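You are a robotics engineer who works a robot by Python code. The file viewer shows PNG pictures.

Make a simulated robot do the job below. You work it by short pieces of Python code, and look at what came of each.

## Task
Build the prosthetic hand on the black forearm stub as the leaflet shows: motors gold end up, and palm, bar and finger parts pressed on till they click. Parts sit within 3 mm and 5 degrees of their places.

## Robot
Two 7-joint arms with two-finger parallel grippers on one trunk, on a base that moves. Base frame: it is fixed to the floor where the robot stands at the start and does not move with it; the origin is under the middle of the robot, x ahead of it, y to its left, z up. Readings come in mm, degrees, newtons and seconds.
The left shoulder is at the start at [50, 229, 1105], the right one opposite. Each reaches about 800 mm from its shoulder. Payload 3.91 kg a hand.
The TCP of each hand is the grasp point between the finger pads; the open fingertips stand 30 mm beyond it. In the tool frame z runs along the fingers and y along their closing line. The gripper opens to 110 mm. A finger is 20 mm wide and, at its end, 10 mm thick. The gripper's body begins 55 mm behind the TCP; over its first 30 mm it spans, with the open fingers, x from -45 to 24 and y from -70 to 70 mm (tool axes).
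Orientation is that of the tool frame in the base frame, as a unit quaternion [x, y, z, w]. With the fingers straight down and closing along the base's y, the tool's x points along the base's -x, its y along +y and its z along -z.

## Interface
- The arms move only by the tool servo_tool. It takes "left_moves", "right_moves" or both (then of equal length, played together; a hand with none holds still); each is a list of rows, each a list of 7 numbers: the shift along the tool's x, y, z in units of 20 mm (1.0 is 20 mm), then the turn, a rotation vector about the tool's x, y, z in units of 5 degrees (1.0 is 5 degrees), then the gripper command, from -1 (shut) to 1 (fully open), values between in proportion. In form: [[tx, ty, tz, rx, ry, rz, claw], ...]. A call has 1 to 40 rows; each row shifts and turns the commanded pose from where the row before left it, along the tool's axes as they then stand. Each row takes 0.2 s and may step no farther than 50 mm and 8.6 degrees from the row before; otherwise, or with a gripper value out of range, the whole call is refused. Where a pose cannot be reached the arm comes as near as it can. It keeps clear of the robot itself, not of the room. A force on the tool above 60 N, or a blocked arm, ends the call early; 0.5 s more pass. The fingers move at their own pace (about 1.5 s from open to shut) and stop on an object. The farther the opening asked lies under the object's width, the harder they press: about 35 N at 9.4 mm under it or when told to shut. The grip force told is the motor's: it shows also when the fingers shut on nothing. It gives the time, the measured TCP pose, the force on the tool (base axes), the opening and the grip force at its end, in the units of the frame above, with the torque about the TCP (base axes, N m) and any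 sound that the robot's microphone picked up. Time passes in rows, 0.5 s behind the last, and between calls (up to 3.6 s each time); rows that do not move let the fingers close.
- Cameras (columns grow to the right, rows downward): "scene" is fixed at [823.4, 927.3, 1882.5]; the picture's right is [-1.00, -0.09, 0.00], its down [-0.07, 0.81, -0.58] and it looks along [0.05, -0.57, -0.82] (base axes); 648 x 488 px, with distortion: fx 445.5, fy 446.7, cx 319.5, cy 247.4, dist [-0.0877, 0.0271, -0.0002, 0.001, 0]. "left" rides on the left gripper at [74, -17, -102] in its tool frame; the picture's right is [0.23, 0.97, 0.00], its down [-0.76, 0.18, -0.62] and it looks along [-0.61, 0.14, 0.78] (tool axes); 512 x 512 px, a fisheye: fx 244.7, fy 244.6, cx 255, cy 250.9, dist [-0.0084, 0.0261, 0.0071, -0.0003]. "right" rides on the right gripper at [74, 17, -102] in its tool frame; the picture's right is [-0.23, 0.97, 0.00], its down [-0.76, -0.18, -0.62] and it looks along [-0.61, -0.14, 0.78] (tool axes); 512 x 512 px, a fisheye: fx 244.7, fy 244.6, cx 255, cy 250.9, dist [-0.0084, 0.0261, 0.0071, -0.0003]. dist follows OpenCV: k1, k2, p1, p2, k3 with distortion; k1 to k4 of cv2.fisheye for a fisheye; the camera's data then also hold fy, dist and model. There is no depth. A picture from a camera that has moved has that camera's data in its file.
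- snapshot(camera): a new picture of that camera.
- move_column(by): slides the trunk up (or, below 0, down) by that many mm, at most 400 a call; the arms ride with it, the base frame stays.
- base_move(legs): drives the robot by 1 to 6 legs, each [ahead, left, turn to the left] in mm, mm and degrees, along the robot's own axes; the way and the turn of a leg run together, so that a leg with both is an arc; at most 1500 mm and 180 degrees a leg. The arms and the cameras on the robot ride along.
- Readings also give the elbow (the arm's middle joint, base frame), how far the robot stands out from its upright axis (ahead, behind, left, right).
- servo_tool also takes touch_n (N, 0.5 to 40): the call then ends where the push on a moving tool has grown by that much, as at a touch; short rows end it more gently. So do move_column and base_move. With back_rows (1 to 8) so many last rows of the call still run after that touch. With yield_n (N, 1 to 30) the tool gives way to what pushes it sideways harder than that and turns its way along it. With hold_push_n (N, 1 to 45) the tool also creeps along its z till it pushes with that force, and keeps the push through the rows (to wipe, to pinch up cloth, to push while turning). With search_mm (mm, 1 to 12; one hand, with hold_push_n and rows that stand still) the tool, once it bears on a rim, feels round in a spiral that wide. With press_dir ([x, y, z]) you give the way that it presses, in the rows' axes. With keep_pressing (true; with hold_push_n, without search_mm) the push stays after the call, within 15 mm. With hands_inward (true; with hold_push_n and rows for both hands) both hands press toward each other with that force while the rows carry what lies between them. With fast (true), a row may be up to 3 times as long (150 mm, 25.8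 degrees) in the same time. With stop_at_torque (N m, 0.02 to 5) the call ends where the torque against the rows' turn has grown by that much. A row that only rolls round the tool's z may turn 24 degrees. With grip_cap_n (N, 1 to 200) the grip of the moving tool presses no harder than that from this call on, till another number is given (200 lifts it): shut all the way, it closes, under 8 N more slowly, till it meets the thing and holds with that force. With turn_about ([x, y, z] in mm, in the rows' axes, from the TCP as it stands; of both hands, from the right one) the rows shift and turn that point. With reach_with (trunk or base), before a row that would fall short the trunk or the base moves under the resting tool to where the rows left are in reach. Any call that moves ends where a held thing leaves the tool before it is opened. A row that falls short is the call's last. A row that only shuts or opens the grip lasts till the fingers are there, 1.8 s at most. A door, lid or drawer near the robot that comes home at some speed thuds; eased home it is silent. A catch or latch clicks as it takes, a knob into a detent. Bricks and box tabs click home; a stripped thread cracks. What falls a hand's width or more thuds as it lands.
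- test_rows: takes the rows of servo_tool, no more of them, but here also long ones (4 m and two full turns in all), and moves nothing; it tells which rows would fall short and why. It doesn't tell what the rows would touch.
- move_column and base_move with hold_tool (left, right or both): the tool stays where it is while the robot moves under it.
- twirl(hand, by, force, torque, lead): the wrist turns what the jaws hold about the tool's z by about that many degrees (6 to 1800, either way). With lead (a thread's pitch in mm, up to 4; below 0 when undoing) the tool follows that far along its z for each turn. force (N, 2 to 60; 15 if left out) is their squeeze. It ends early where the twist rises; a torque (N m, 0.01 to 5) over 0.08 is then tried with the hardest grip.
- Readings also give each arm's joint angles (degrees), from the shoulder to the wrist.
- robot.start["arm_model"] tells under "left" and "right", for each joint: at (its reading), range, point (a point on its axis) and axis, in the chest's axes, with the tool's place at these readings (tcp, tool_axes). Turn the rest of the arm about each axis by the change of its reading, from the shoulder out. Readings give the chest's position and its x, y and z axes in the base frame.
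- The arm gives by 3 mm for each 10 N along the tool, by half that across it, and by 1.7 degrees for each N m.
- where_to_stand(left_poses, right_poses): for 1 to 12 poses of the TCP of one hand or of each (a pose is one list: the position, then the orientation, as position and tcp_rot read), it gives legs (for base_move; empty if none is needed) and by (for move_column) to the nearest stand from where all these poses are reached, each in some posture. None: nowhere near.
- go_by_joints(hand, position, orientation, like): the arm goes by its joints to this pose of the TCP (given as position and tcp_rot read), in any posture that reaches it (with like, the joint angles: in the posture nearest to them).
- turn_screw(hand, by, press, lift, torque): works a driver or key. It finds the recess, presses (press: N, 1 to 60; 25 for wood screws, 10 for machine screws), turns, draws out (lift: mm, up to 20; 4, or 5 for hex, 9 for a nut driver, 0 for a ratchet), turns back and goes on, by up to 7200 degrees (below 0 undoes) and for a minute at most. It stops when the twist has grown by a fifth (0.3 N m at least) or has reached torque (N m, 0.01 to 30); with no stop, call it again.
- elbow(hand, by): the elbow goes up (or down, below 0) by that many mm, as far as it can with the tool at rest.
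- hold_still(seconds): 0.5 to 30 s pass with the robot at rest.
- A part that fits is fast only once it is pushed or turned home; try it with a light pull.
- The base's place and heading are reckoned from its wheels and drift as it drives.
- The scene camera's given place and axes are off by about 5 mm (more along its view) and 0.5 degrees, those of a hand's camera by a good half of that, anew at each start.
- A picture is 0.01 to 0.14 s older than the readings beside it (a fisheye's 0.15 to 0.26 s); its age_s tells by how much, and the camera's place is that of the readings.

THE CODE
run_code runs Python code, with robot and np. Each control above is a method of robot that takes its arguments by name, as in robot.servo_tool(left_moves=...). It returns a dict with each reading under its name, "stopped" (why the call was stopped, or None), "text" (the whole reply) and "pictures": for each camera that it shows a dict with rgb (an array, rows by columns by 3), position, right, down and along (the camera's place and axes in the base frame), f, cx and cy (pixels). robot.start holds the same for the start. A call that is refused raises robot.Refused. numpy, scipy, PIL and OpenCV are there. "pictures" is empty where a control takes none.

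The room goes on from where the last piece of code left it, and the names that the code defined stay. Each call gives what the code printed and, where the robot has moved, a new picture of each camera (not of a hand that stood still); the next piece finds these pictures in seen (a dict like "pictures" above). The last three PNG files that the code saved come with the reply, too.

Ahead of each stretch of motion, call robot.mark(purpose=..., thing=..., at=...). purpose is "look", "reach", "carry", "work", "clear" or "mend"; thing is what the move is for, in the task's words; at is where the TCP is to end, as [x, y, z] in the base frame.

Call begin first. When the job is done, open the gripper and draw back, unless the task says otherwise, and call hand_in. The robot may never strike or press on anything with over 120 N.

Request:
begin()

```text
The code runs in /workdir/runs/start0.
time: 0.0
left_position: [451.0, 98.1, 1019.4]
left_tcp_rot: [-0.001, 1.0, 0.0, 0.0]
left_contact_force: [1.0, 0.4, -0.7]
left_ft_torque: [0.01, 0.02, 0.01]
left_width: 110.1
left_gripper_force: 0.1
left_joint angles: [102.3, 29.9, -86.9, 97.0, -78.2, 97.7, -111.8]
left_elbow: [323.2, 366.4, 1166.8]
right_position: [381.3, -167.9, 1101.0]
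right_tcp_rot: [0.0, 1.0, 0.0, 0.0]
right_contact_force: [0.5, -0.1, 0.0]
right_ft_torque: [-0.03, 0.02, 0.01]
right_width: 109.9
right_gripper_force: 0.1
right_joint angles: [100.5, 41.5, -66.7, 109.5, -70.9, 115.2, -106.0]
right_elbow: [289.3, -421.1, 1156.4]
trunk travel left (down, up): [-325.0, 178.0]
robot x, y, heading: [-0.3, -5.3, 0.2]
stands out: [495.0, 295.0, 426.0, 489.0]
chest position: [0.9, -0.1, 1104.2]
chest axes: [[1.0, 0.0, 0.0], [0.0, 1.0, 0.0], [0.0, 0.0, 1.0]]
at 0 s; pictures: scene, right, left
```

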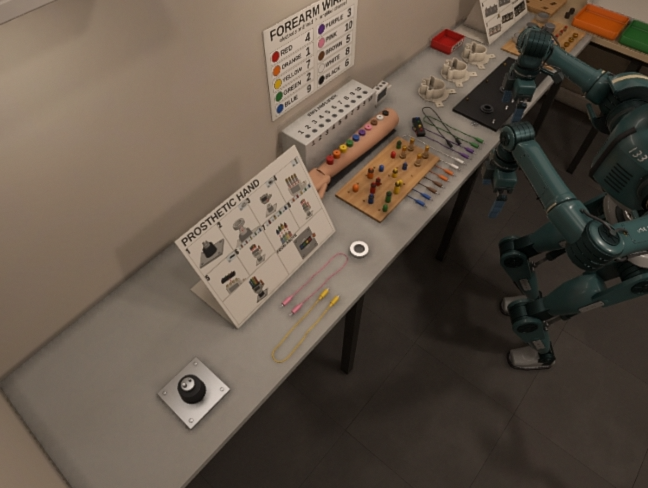

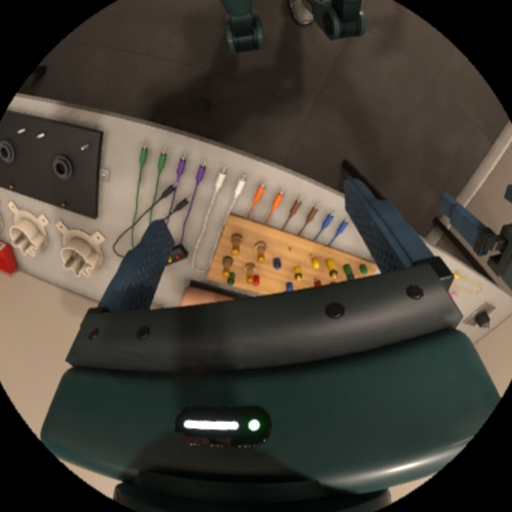

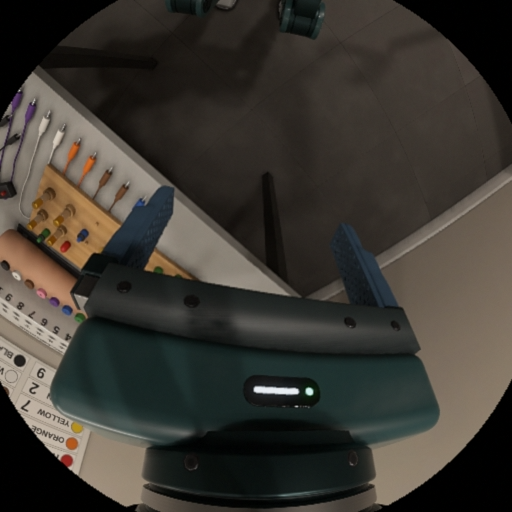

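```python
import numpy as np, cv2, json
from PIL import Image
s=robot.start
print(s.keys())
for k,v in s['pictures'].items():
    print(k,{a:(b if a!='rgb' else b.shape) for a,b in v.items()})
print(s['arm_model'])
def crop(img,x0,y0,x1,y1,sc,name):
    c=img[y0:y1,x0:x1]
    c=cv2.resize(c,None,fx=sc,fy=sc,interpolation=cv2.INTER_CUBIC)
    Image.fromarray(c).save(name)
im=s['pictures']['scene']['rgb']
crop(im,165,135,345,335,5,'a.png')
crop(im,300,90,500,240,5,'b.png')
crop(im,0,0,648,488,2,'c.png')
```

```text
dict_keys(['stopped', 'text', 'time', 'left_position', 'left_tcp_rot', 'left_contact_force', 'left_ft_torque', 'left_width', 'left_gripper_force', 'left_joint angles', 'left_elbow', 'right_position', 'right_tcp_rot', 'right_contact_force', 'right_ft_torque', 'right_width', 'right_gripper_force', 'right_joint angles', 'right_elbow', 'trunk travel left (down, up)', 'robot x, y, heading', 'stands out', 'chest position', 'chest axes', 'pictures', 'arm_model'])
scene {'position': array([ 823.4,  927.3, 1882.5]), 'right': array([-0.9962, -0.0873,  0.    ]), 'down': array([-0.0714,  0.8148, -0.5754]), 'along': array([ 0.0502, -0.5732, -0.8179]), 'f': 445.5, 'cx': 319.5, 'cy': 247.4, 'fy': 446.7, 'dist': array([-0.0877,  0.0271, -0.0002,  0.001 ,  0.    ]), 'model': 'radial', 'age_s': 0.101, 'rgb': (488, 648, 3)}
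right {'position': array([ 307.5, -150.4, 1202.4]), 'right': array([ 0.2268,  0.9739, -0.0014]), 'down': array([ 0.7616, -0.1764,  0.6236]), 'along': array([ 0.607 , -0.1424, -0.7818]), 'f': 244.7, 'cx': 255.0, 'cy': 250.9, 'fy': 244.6, 'dist': array([-0.0084,  0.0261,  0.0071, -0.0003]), 'model': 'fisheye', 'age_s': 0.194, 'rgb': (512, 512, 3)}
left {'position': array([ 377.4,   80. , 1121.1]), 'right': array([-0.2296,  0.9732,  0.0014]), 'down': array([0.7612, 0.1787, 0.6234]), 'along': array([ 0.6066,  0.1443, -0.7819]), 'f': 244.7, 'cx': 255.0, 'cy': 250.9, 'fy': 244.6, 'dist': array([-0.0084,  0.0261,  0.0071, -0.0003]), 'model': 'fisheye', 'age_s': 0.224, 'rgb': (512, 512, 3)}
{'left': {'at': [102.27, 29.87, -86.92, 97.01, -78.22, 97.73, -111.75], 'range': [[-66.0, 170.0], [-23.0, 147.0], [-147.0, 147.0], [2.0, 144.0], [-164.0, 164.0], [-115.0, 115.0], [-172.0, 172.0]], 'point': [[50.0, 164.6, 0.0], [50.0, 229.0, 0.0], [128.8, 275.3, 17.1], [322.2, 366.1, 60.3], [375.4, 285.5, 77.2], [450.5, 97.8, 104.7], [450.5, 97.8, 49.7]], 'axis': [[0.0, -1.0, 0.0], [-0.2125, 0.0, 0.9772], [-0.8473, -0.4981, -0.1842], [0.2383, -0.0465, -0.9701], [-0.3677, 0.9202, -0.1345], [0.9286, 0.3711, -0.0001], [0.0001, 0.0001, 1.0]], 'slides': [False, False, False, False, False, False, False], 'tcp': [450.4, 97.8, -85.3], 'tool_axes': [[-1.0, -0.0005, 0.0001], [-0.0005, 1.0, -0.0001], [-0.0001, -0.0001, -1.0]]}, 'right': {'at': [100.51, 41.48, -66.73, 109.5, -70.95, 115.16, -106.04], 'range': [[-66.0, 170.0], [-23.0, 147.0], [-147.0, 147.0], [2.0, 144.0], [-164.0, 164.0], [-115.0, 115.0], [-172.0, 172.0]], 'point': [[50.0, -164.6, 0.0], [50.0, -229.0, 0.0], [118.5, -290.6, 12.7], [288.9, -420.6, 52.3], [330.3, -345.0, 99.0], [381.3, -167.5, 185.8], [381.3, -167.5, 130.8]], 'axis': [[0.0,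 -1.0, 0.0], [0.1823, 0.0, -0.9832], [0.7366, -0.6624, 0.1366], [-0.4248, -0.2959, 0.8556], [0.2502, 0.8699, 0.4251], [-0.961, 0.2764, 0.0], [-0.0001, -0.0001, -1.0]], 'slides': [False, False, False, False, False, False, False], 'tcp': [381.3, -167.5, -4.2], 'tool_axes': [[-1.0, 0.0001, 0.0001], [0.0001, 1.0, -0.0001], [-0.0001, -0.0001, -1.0]]}}
at 0 s; pictures: a.png, b.png, c.png
```

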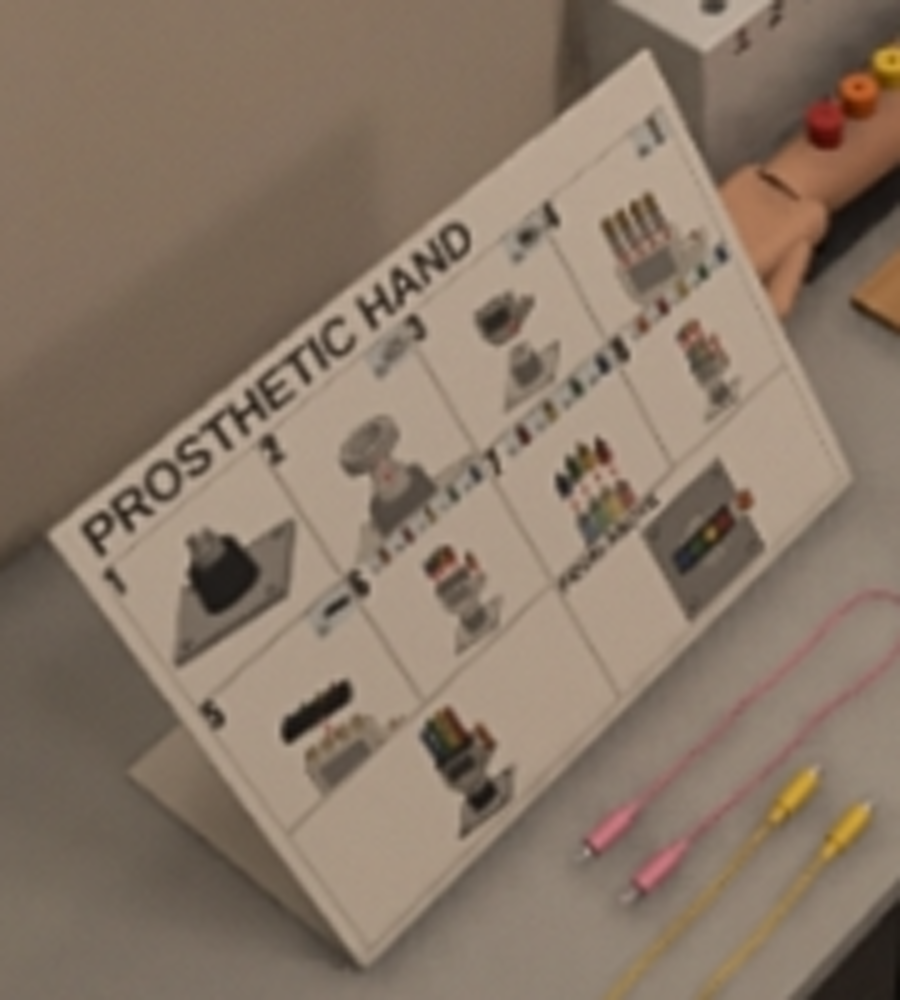

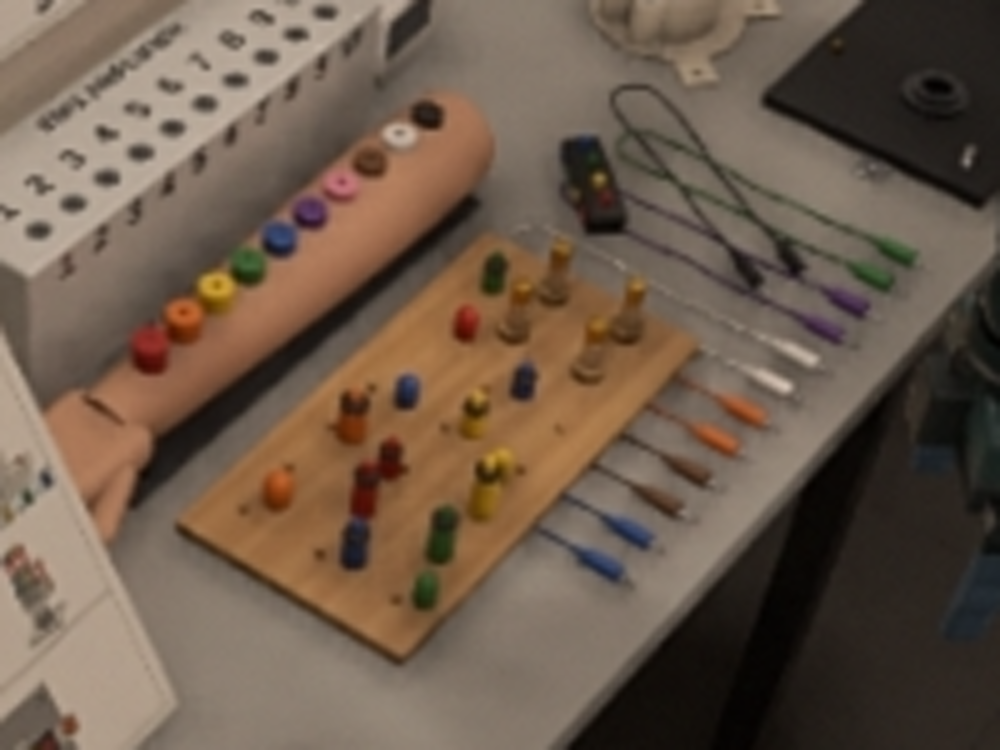

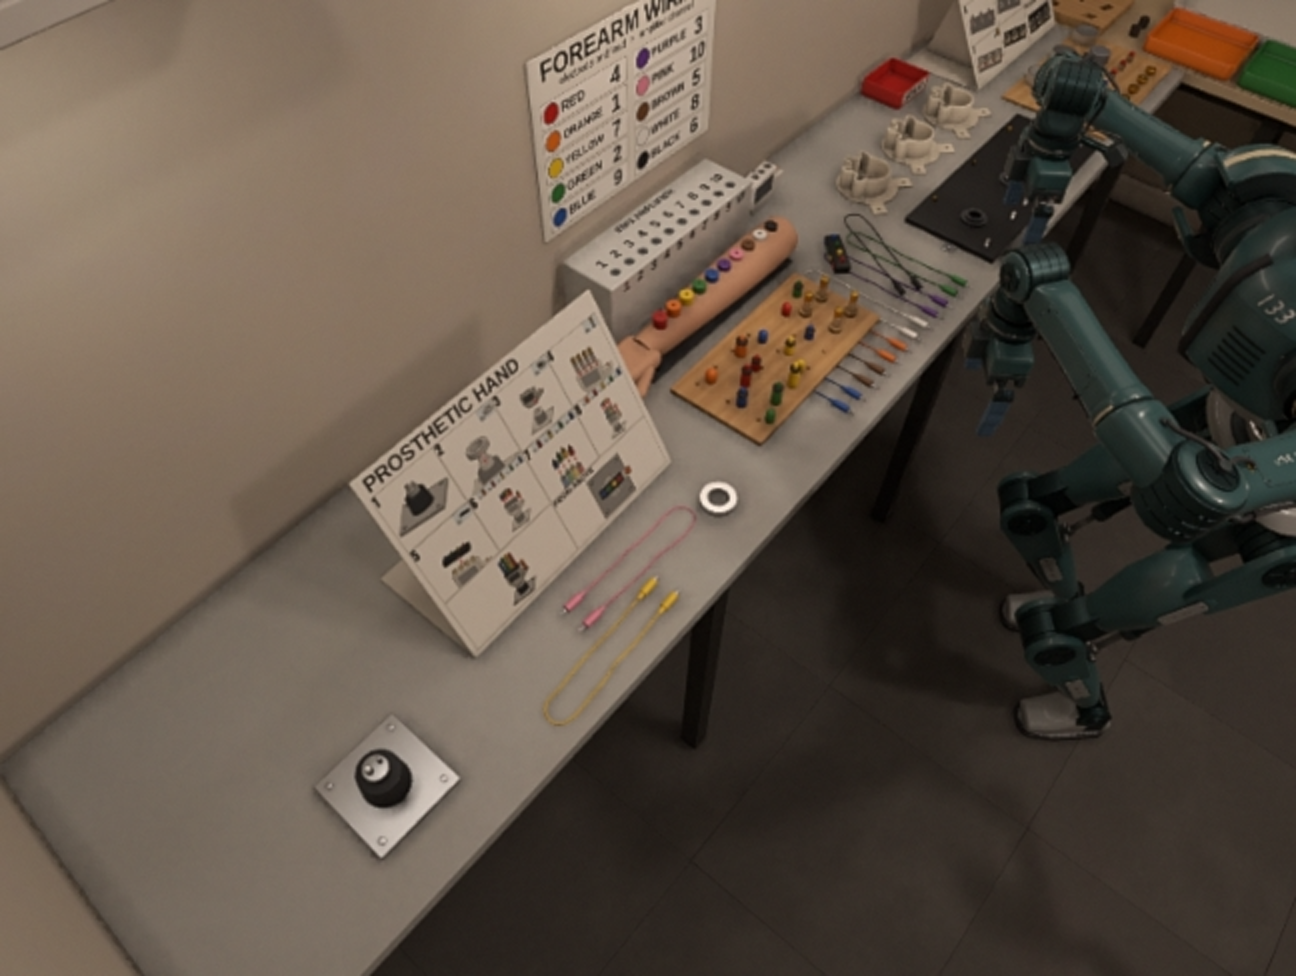

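```python
from scipy.spatial.transform import Rotation as Rot
def camR(c): 
    R=np.stack([c['right'],c['down'],c['along']],1).astype(float)
    u,_,vt=np.linalg.svd(R); return u@vt
def K_(c): return np.array([[c['f'],0,c['cx']],[0,c['fy'],c['cy']],[0,0,1.]])
def ray(c,uv):
    uv=np.array(uv,float).reshape(-1,1,2)
    if c['model']=='fisheye':
        x=(uv[:,0,0]-c['cx'])/c['f']; y=(uv[:,0,1]-c['cy'])/c['fy']
        rd=np.hypot(x,y); k=c['dist']; th=rd.copy()
        for _ in range(20):
            f=th*(1+k[0]*th**2+k[1]*th**4+k[2]*th**6+k[3]*th**8)-rd
            df=1+3*k[0]*th**2+5*k[1]*th**4+7*k[2]*th**6+9*k[3]*th**8
            th-=f/df
        sc=np.sin(th)/np.maximum(rd,1e-12)
        d=np.stack([x*sc,y*sc,np.cos(th)],1)
    else:
        n=cv2.undistortPoints(uv,K_(c),c['dist'])[:,0]
        d=np.c_[n,np.ones(len(n))]; d/=np.linalg.norm(d,axis=1)[:,None]
    d=d@camR(c).T
    return d[0] if len(d)==1 else d
def proj(c,P):
    P=np.array(P,float); sh=P.shape; P=P.reshape(-1,3)
    q=(P-c['position'])@camR(c); k=c['dist']
    if c['model']=='fisheye':
        r=np.hypot(q[:,0],q[:,1]); th=np.arctan2(r,q[:,2])
        rd=th*(1+k[0]*th**2+k[1]*th**4+k[2]*th**6+k[3]*th**8)
        s_=rd/np.maximum(r,1e-12)
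        uv=np.stack([c['cx']+c['f']*q[:,0]*s_,c['cy']+c['fy']*q[:,1]*s_],1)
    else:
        x=q[:,0]/q[:,2]; y=q[:,1]/q[:,2]; r2=x*x+y*y
        m=1+k[0]*r2+k[1]*r2**2+k[4]*r2**3
        xd=x*m+2*k[2]*x*y+k[3]*(r2+2*x*x); yd=y*m+k[2]*(r2+2*y*y)+2*k[3]*x*y
        uv=np.stack([c['cx']+c['f']*xd,c['cy']+c['fy']*yd],1)
    return uv.reshape(sh[:-1]+(2,))
def onz(c,uv,z):
    d=ray(c,uv); t=(z-c['position'][2])/d[...,2]
    return c['position']+d*np.asarray(t)[...,None]
def tri(obs):
    A=np.zeros((3,3)); b=np.zeros(3)
    for c,uv in obs:
        d=ray(c,uv); M=np.eye(3)-np.outer(d,d); A+=M; b+=M@c['position']
    P=np.linalg.solve(A,b)
    return P,[np.round(proj(c,P)-np.array(uv),1) for c,uv in obs]
np.set_printoptions(precision=1,suppress=True,linewidth=160)
S=s['pictures']['scene']; R0=s['pictures']['right']; L0=s['pictures']['left']
# board corner (front, far-right)
print(tri([(S,(439.5,158.5)),(R0,(230,213)),(L0,(46,164))]))
print(tri([(S,(398,136.5)),(R0,(206,279))]))
crop(R0['rgb'],90,130,400,320,4,'a.png')
crop(L0['rgb'],0,60,220,340,4,'b.png')
crop(R0['rgb'],400,180,512,380,6,'c.png')
```

```text
(array([ 514.7, -240.1,  808.3]), [array([-2., -1.]), array([ 3.4, -1.1]), array([-2.3, -3.9])])
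(array([ 653.7, -339.5,  815.5]), [array([-0.7, -2.3]), array([ 2.1, -3.2])])
at 0 s; pictures: a.png, b.png, c.png
```

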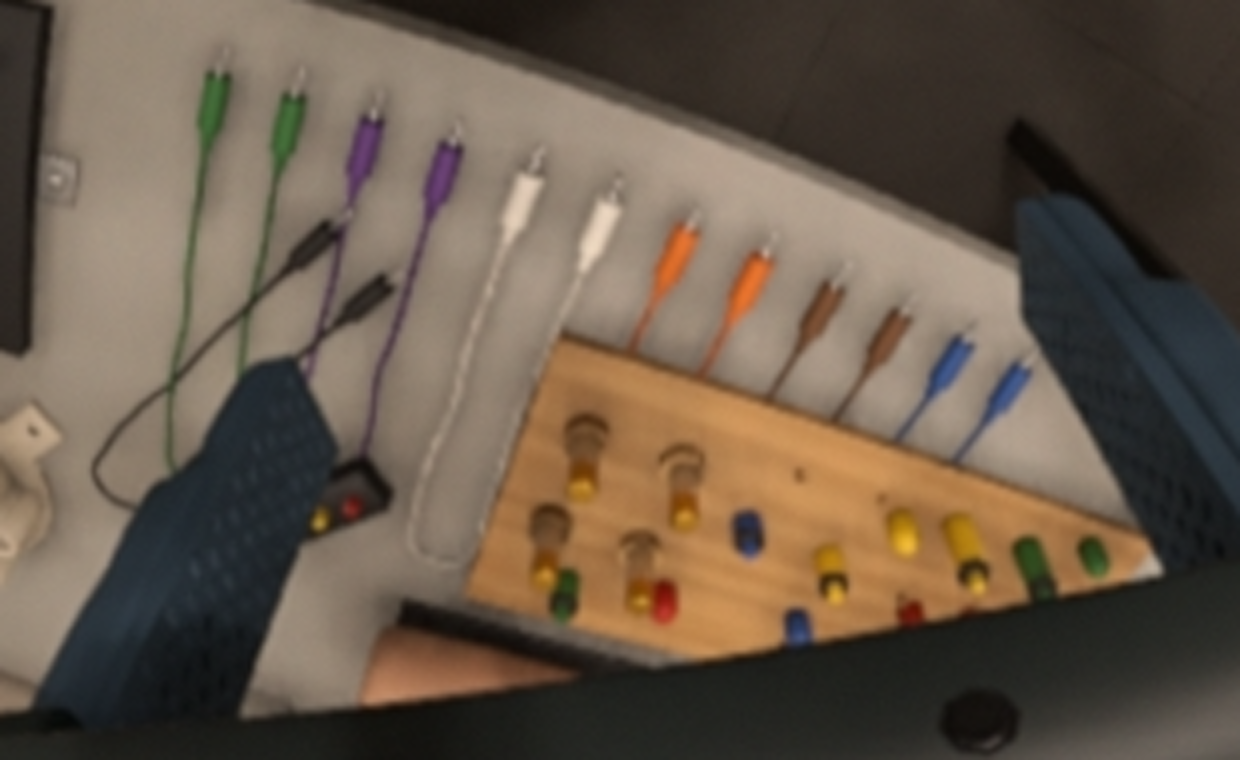

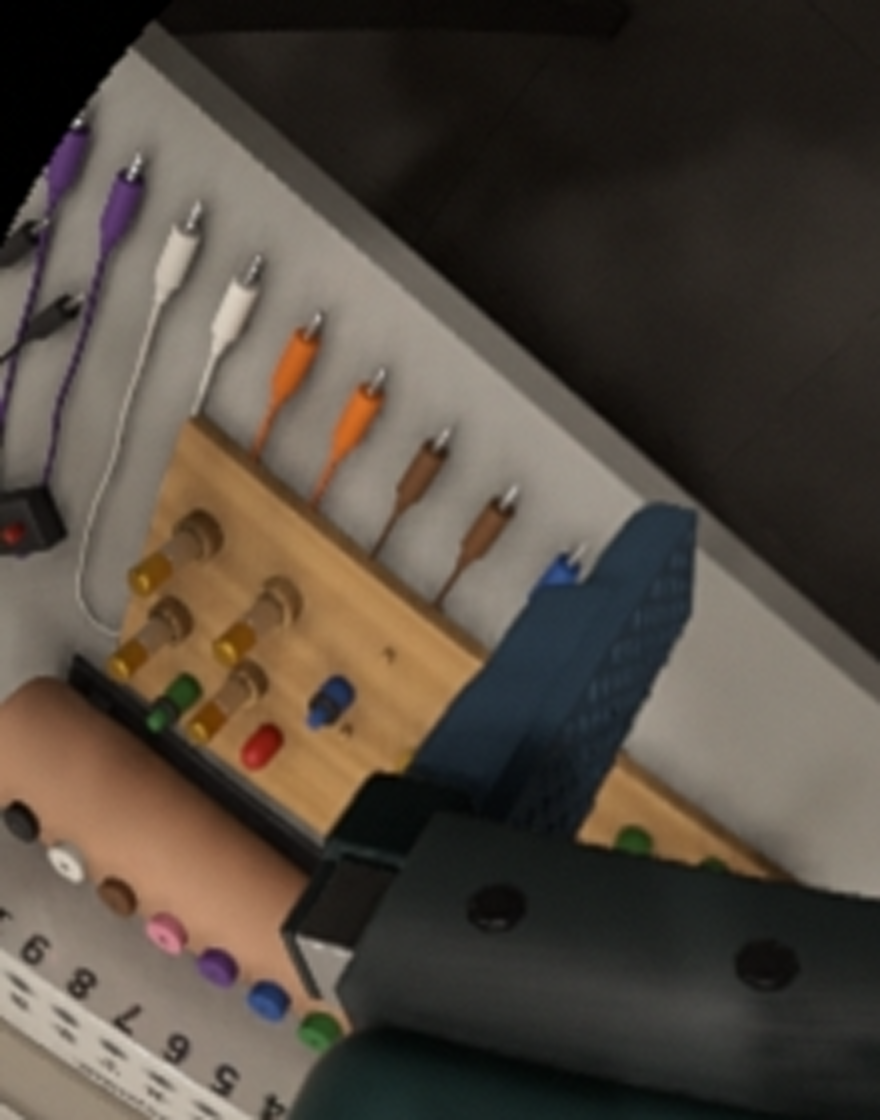

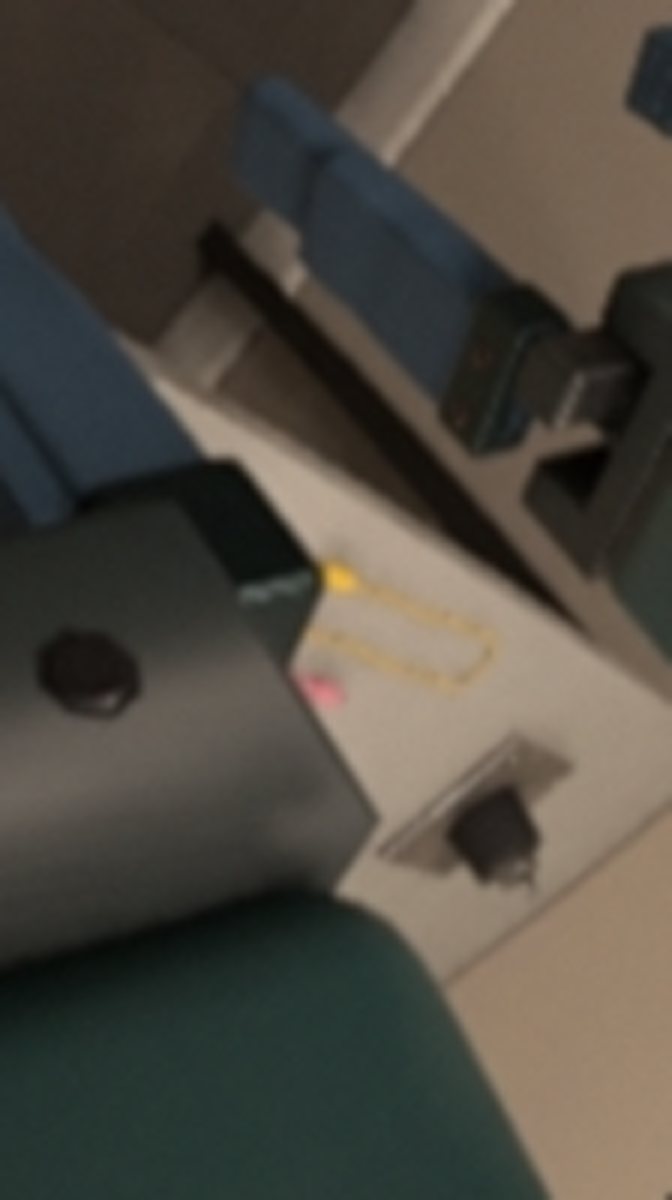

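```python
def ortho(c,z,x0,x1,y0,y1,res,name=None,grid=100,img=None):
    # image: up = +x, left = +y
    xs=np.arange(x1,x0,-res); ys=np.arange(y1,y0,-res)
    X,Y=np.meshgrid(xs,ys,indexing='ij')
    uv=proj(c,np.stack([X,Y,np.full_like(X,z)],-1)).astype(np.float32)
    o=cv2.remap(c['rgb'] if img is None else img,uv[...,0],uv[...,1],cv2.INTER_CUBIC)
    o=np.ascontiguousarray(o)
    if grid:
        for x in np.arange(np.ceil(x0/grid)*grid,x1,grid):
            r=int((x1-x)/res); cv2.line(o,(0,r),(12,r),(255,255,0),1); cv2.putText(o,str(int(x)),(14,r+4),0,0.4,(255,255,0),1)
            for y in np.arange(np.ceil(y0/grid)*grid,y1,grid):
                cv2.circle(o,(int((y1-y)/res),r),1,(0,255,255),-1)
        for y in np.arange(np.ceil(y0/grid)*grid,y1,grid):
            q=int((y1-y)/res); cv2.line(o,(q,0),(q,12),(255,255,0),1); cv2.putText(o,str(int(y)),(q-12,24),0,0.4,(255,255,0),1)
    if name: Image.fromarray(o).save(name)
    return o
sn=[robot.snapshot(camera='scene') for i in range(6)]
print(sn[0].keys())
Sim=np.mean([x['pictures']['scene']['rgb'].astype(float) for x in sn],0)
Sim8=np.clip(Sim*1.3,0,255).astype(np.uint8)
ortho(S,800.,-700,1700,-2000,1000,2.,'a.png',img=Sim8)
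crop(Sim8,420,0,648,140,6,'b.png')
crop(Sim8,140,340,250,440,9,'c.png')
```

```text
dict_keys(['stopped', 'text', 'taken', 'pictures'])
at 0 s; pictures: a.png, b.png, c.png
```

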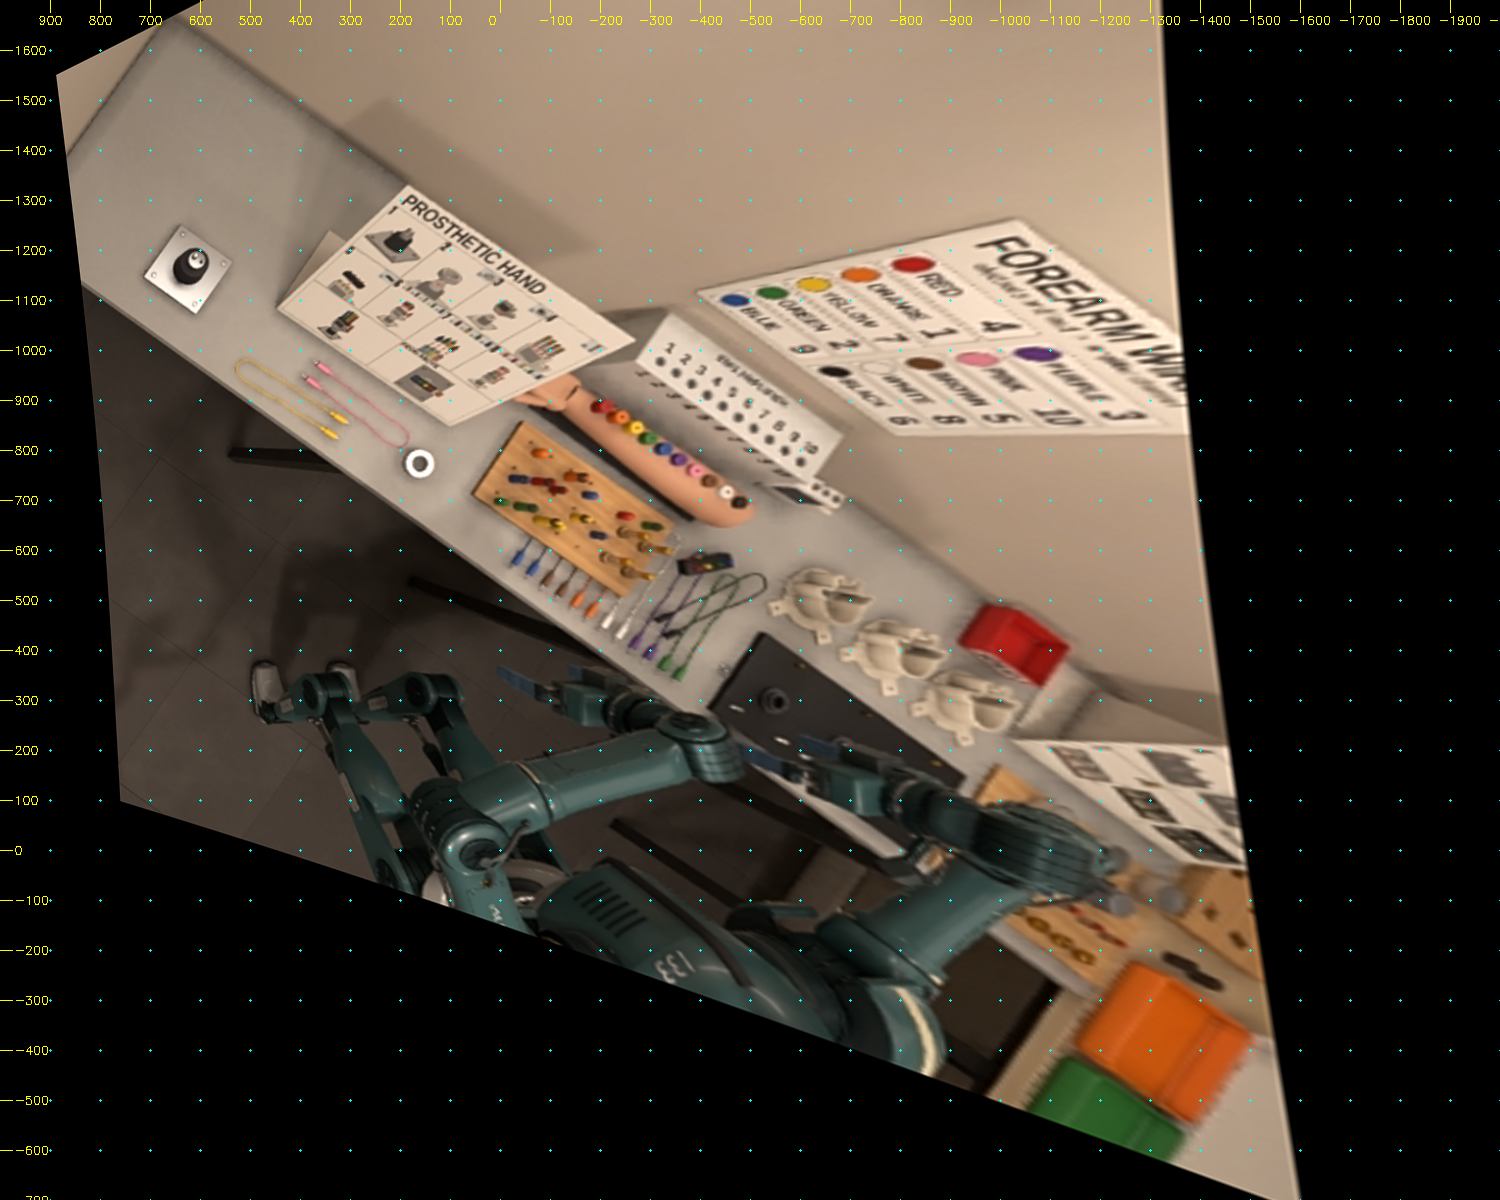

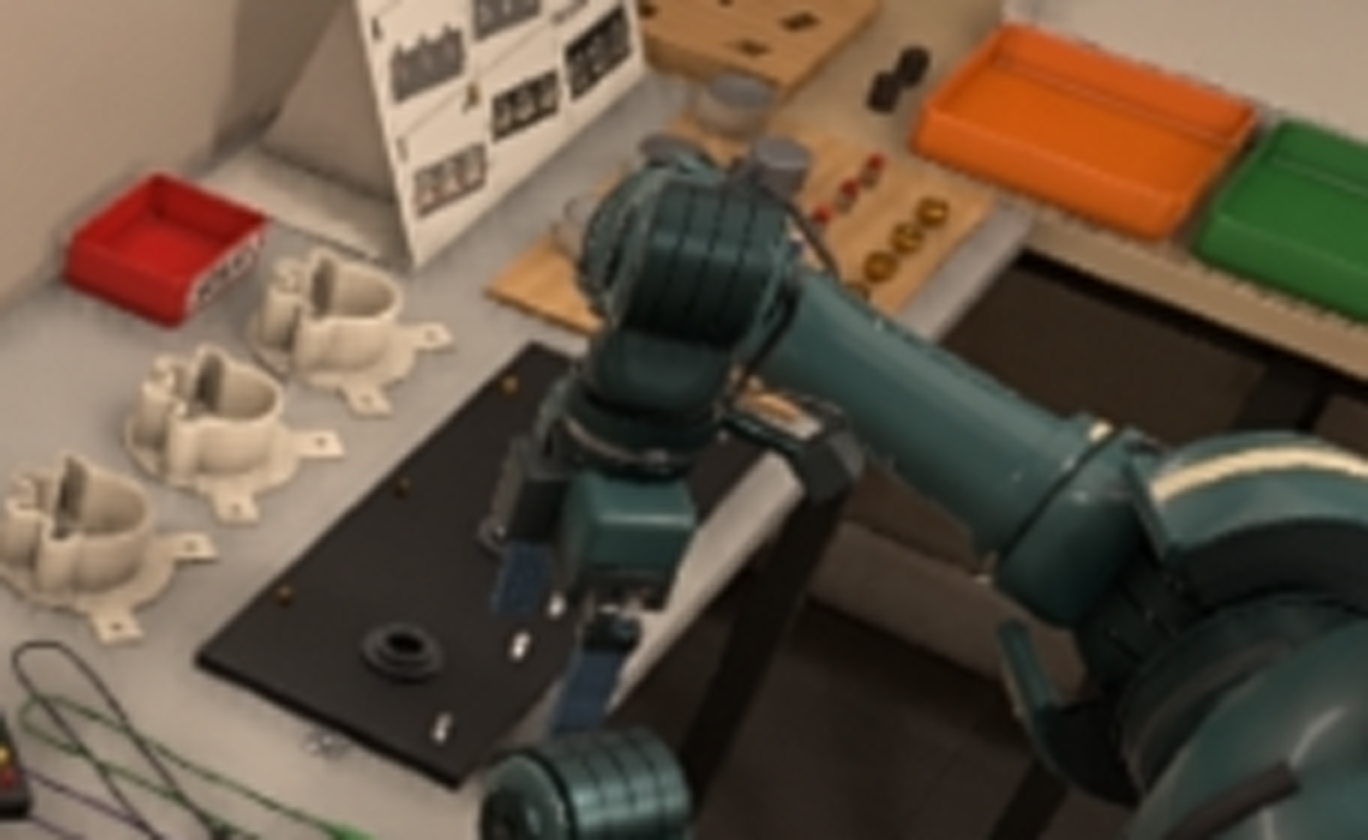

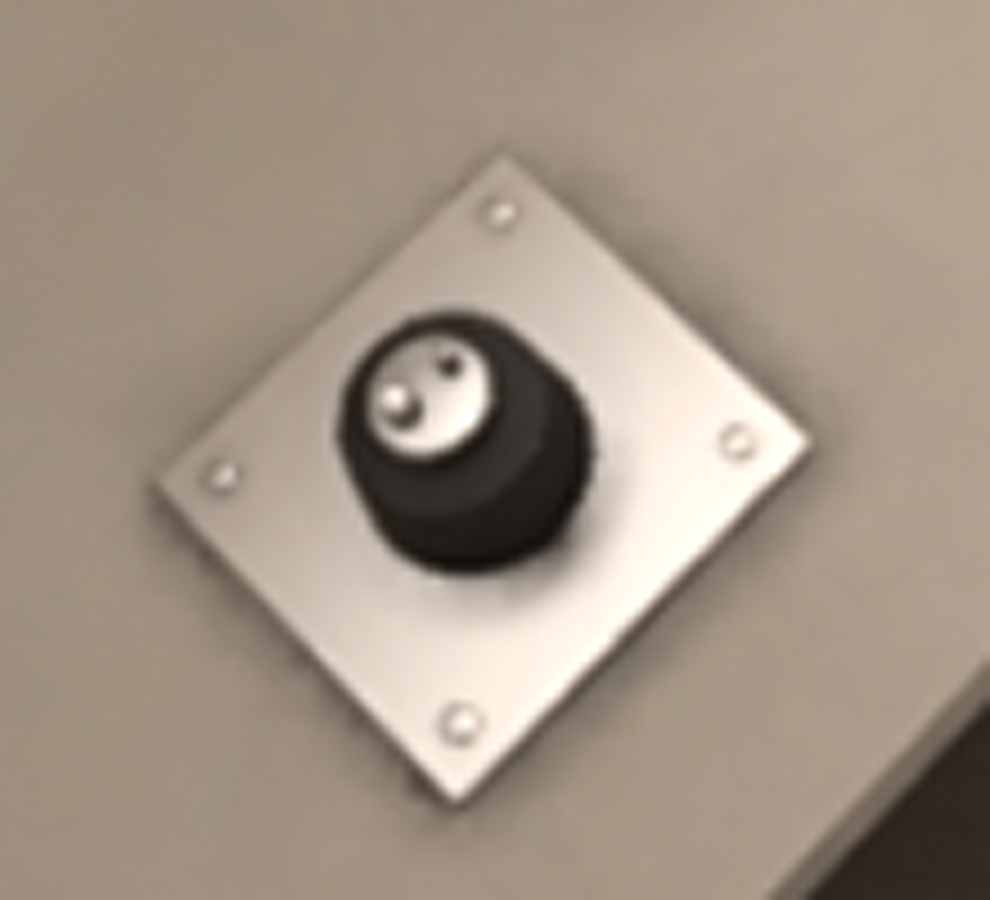

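```python
BL=onz(S,(237.5,328.5),802.); BR=onz(S,(335.5,230.5),802.)
print(BL,BR,np.linalg.norm(BR-BL))
u=(BR-BL)/np.linalg.norm(BR-BL)
def onplane(c,uv,p,n):
    d=ray(c,uv); t=((p-c['position'])@n)/(d@n); return c['position']+d*np.asarray(t)[...,None]
TL=onplane(S,(175,241.5),BL,u); TR=onplane(S,(294.5,145),BR,u)
print(TL,TR)
def rect(c,o,ex,ey,W,H,res,img=None,name=None):
    a,b=np.meshgrid(np.arange(0,W,res),np.arange(0,H,res))
    uv=proj(c,o+a[...,None]*ex+b[...,None]*ey).astype(np.float32)
    r=cv2.remap(c['rgb'] if img is None else img,uv[...,0],uv[...,1],cv2.INTER_LANCZOS4)
    if name: Image.fromarray(r).save(name)
    return r
v=(BL-TL); H=np.linalg.norm(v); v/=H
rect(S,TL,u,v,np.linalg.norm(BR-BL),H,0.3,img=Sim8,name='a.png')
print(H,np.degrees(np.arctan2(u[1],u[0])))
crop(Sim8,270,130,380,270,8,'b.png')
```

```text
[1083.   449.5  802. ] [846.7 103.3 802. ] 419.2152515647165
[1204.6  366.5 1064.4] [ 971.2   18.3 1058.4]
300.93229901979515 -124.3151330304879
at 0 s; pictures: a.png, b.png
```

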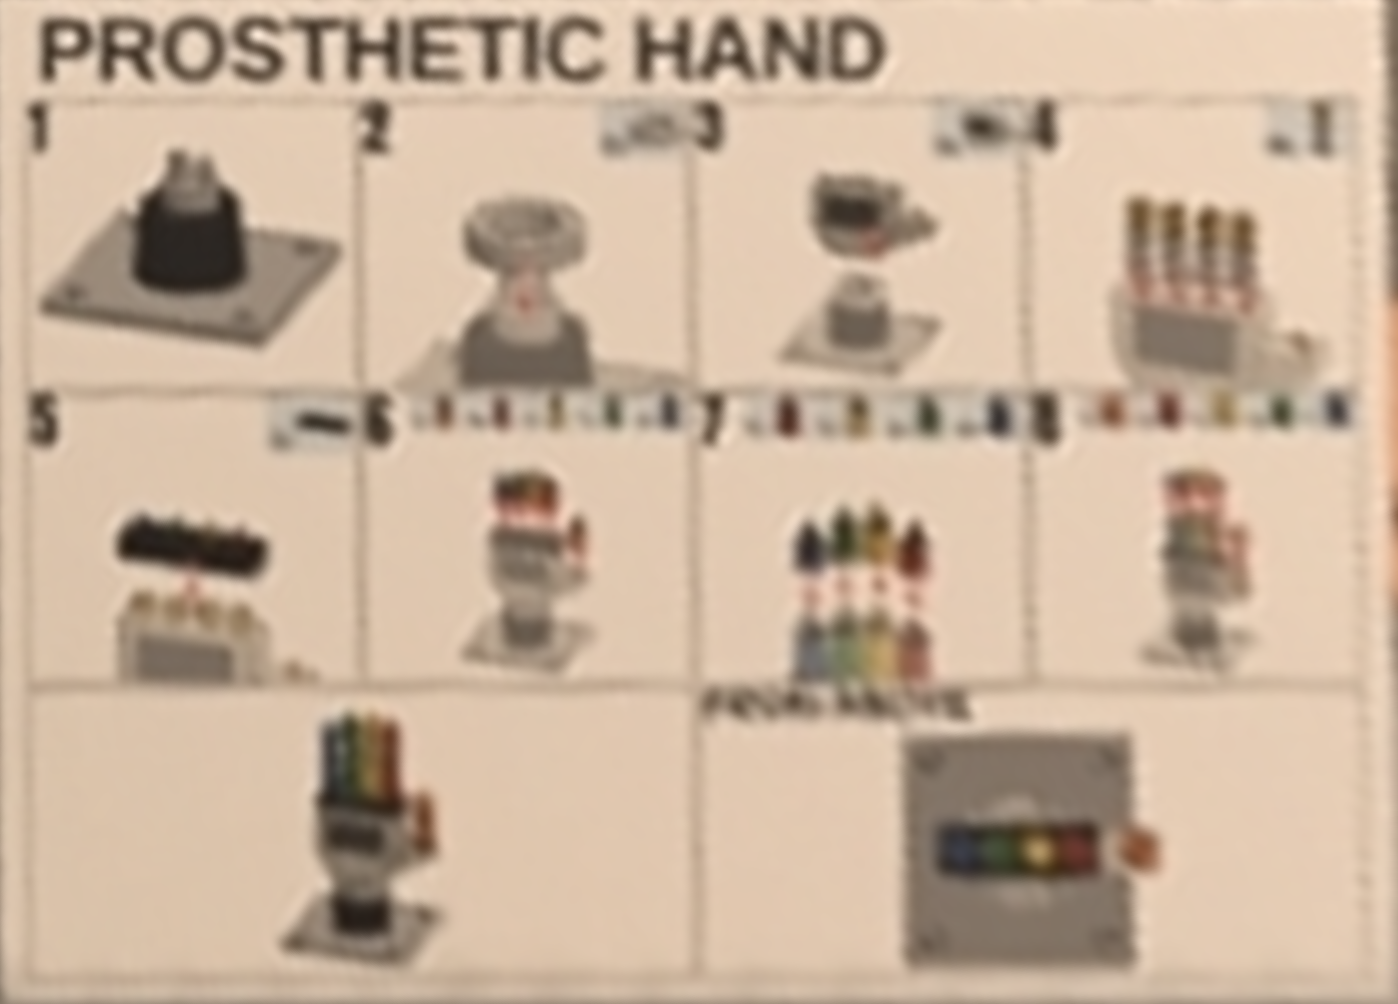

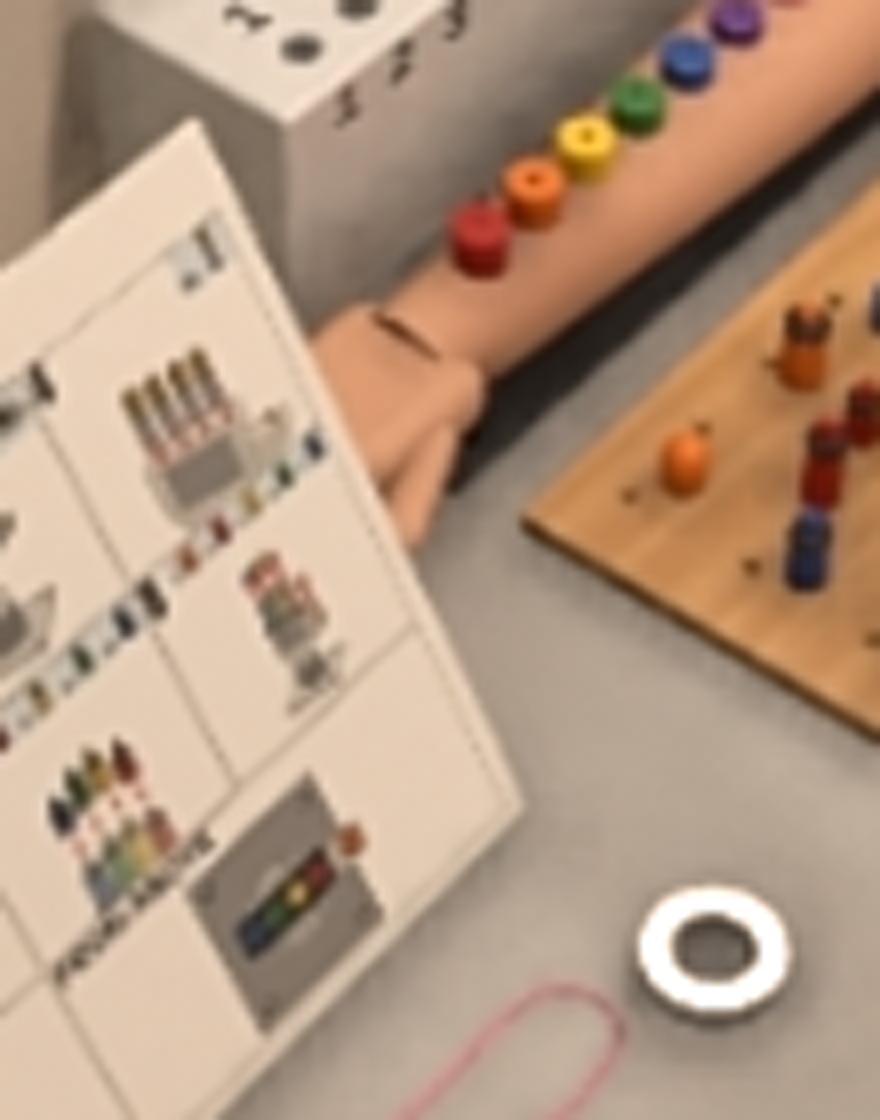

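```python
import time
print(proj(S,R0['position']))
def avgsnap(cam,n=4):
    p=[robot.snapshot(camera=cam)['pictures'][cam] for i in range(n)]
    c=dict(p[-1]); c['rgb']=np.clip(np.mean([q['rgb'].astype(float) for q in p],0)+0.5,0,255).astype(np.uint8)
    return c
R0=avgsnap('right'); L0=avgsnap('left')
def gam(im,g=0.7): return (255*(im/255.)**g).astype(np.uint8)
crop(gam(R0['rgb']),0,0,512,512,2.2,'a.png')
crop(gam(L0['rgb']),0,0,512,512,2.2,'b.png')
crop(gam(Sim8),460,0,600,120,8,'c.png')
print([m for m in dir(robot) if not m.startswith('_')])
```

```text
[548.1  77.9]
['Refused', 'start']
at 0 s; pictures: a.png, b.png, c.png
```

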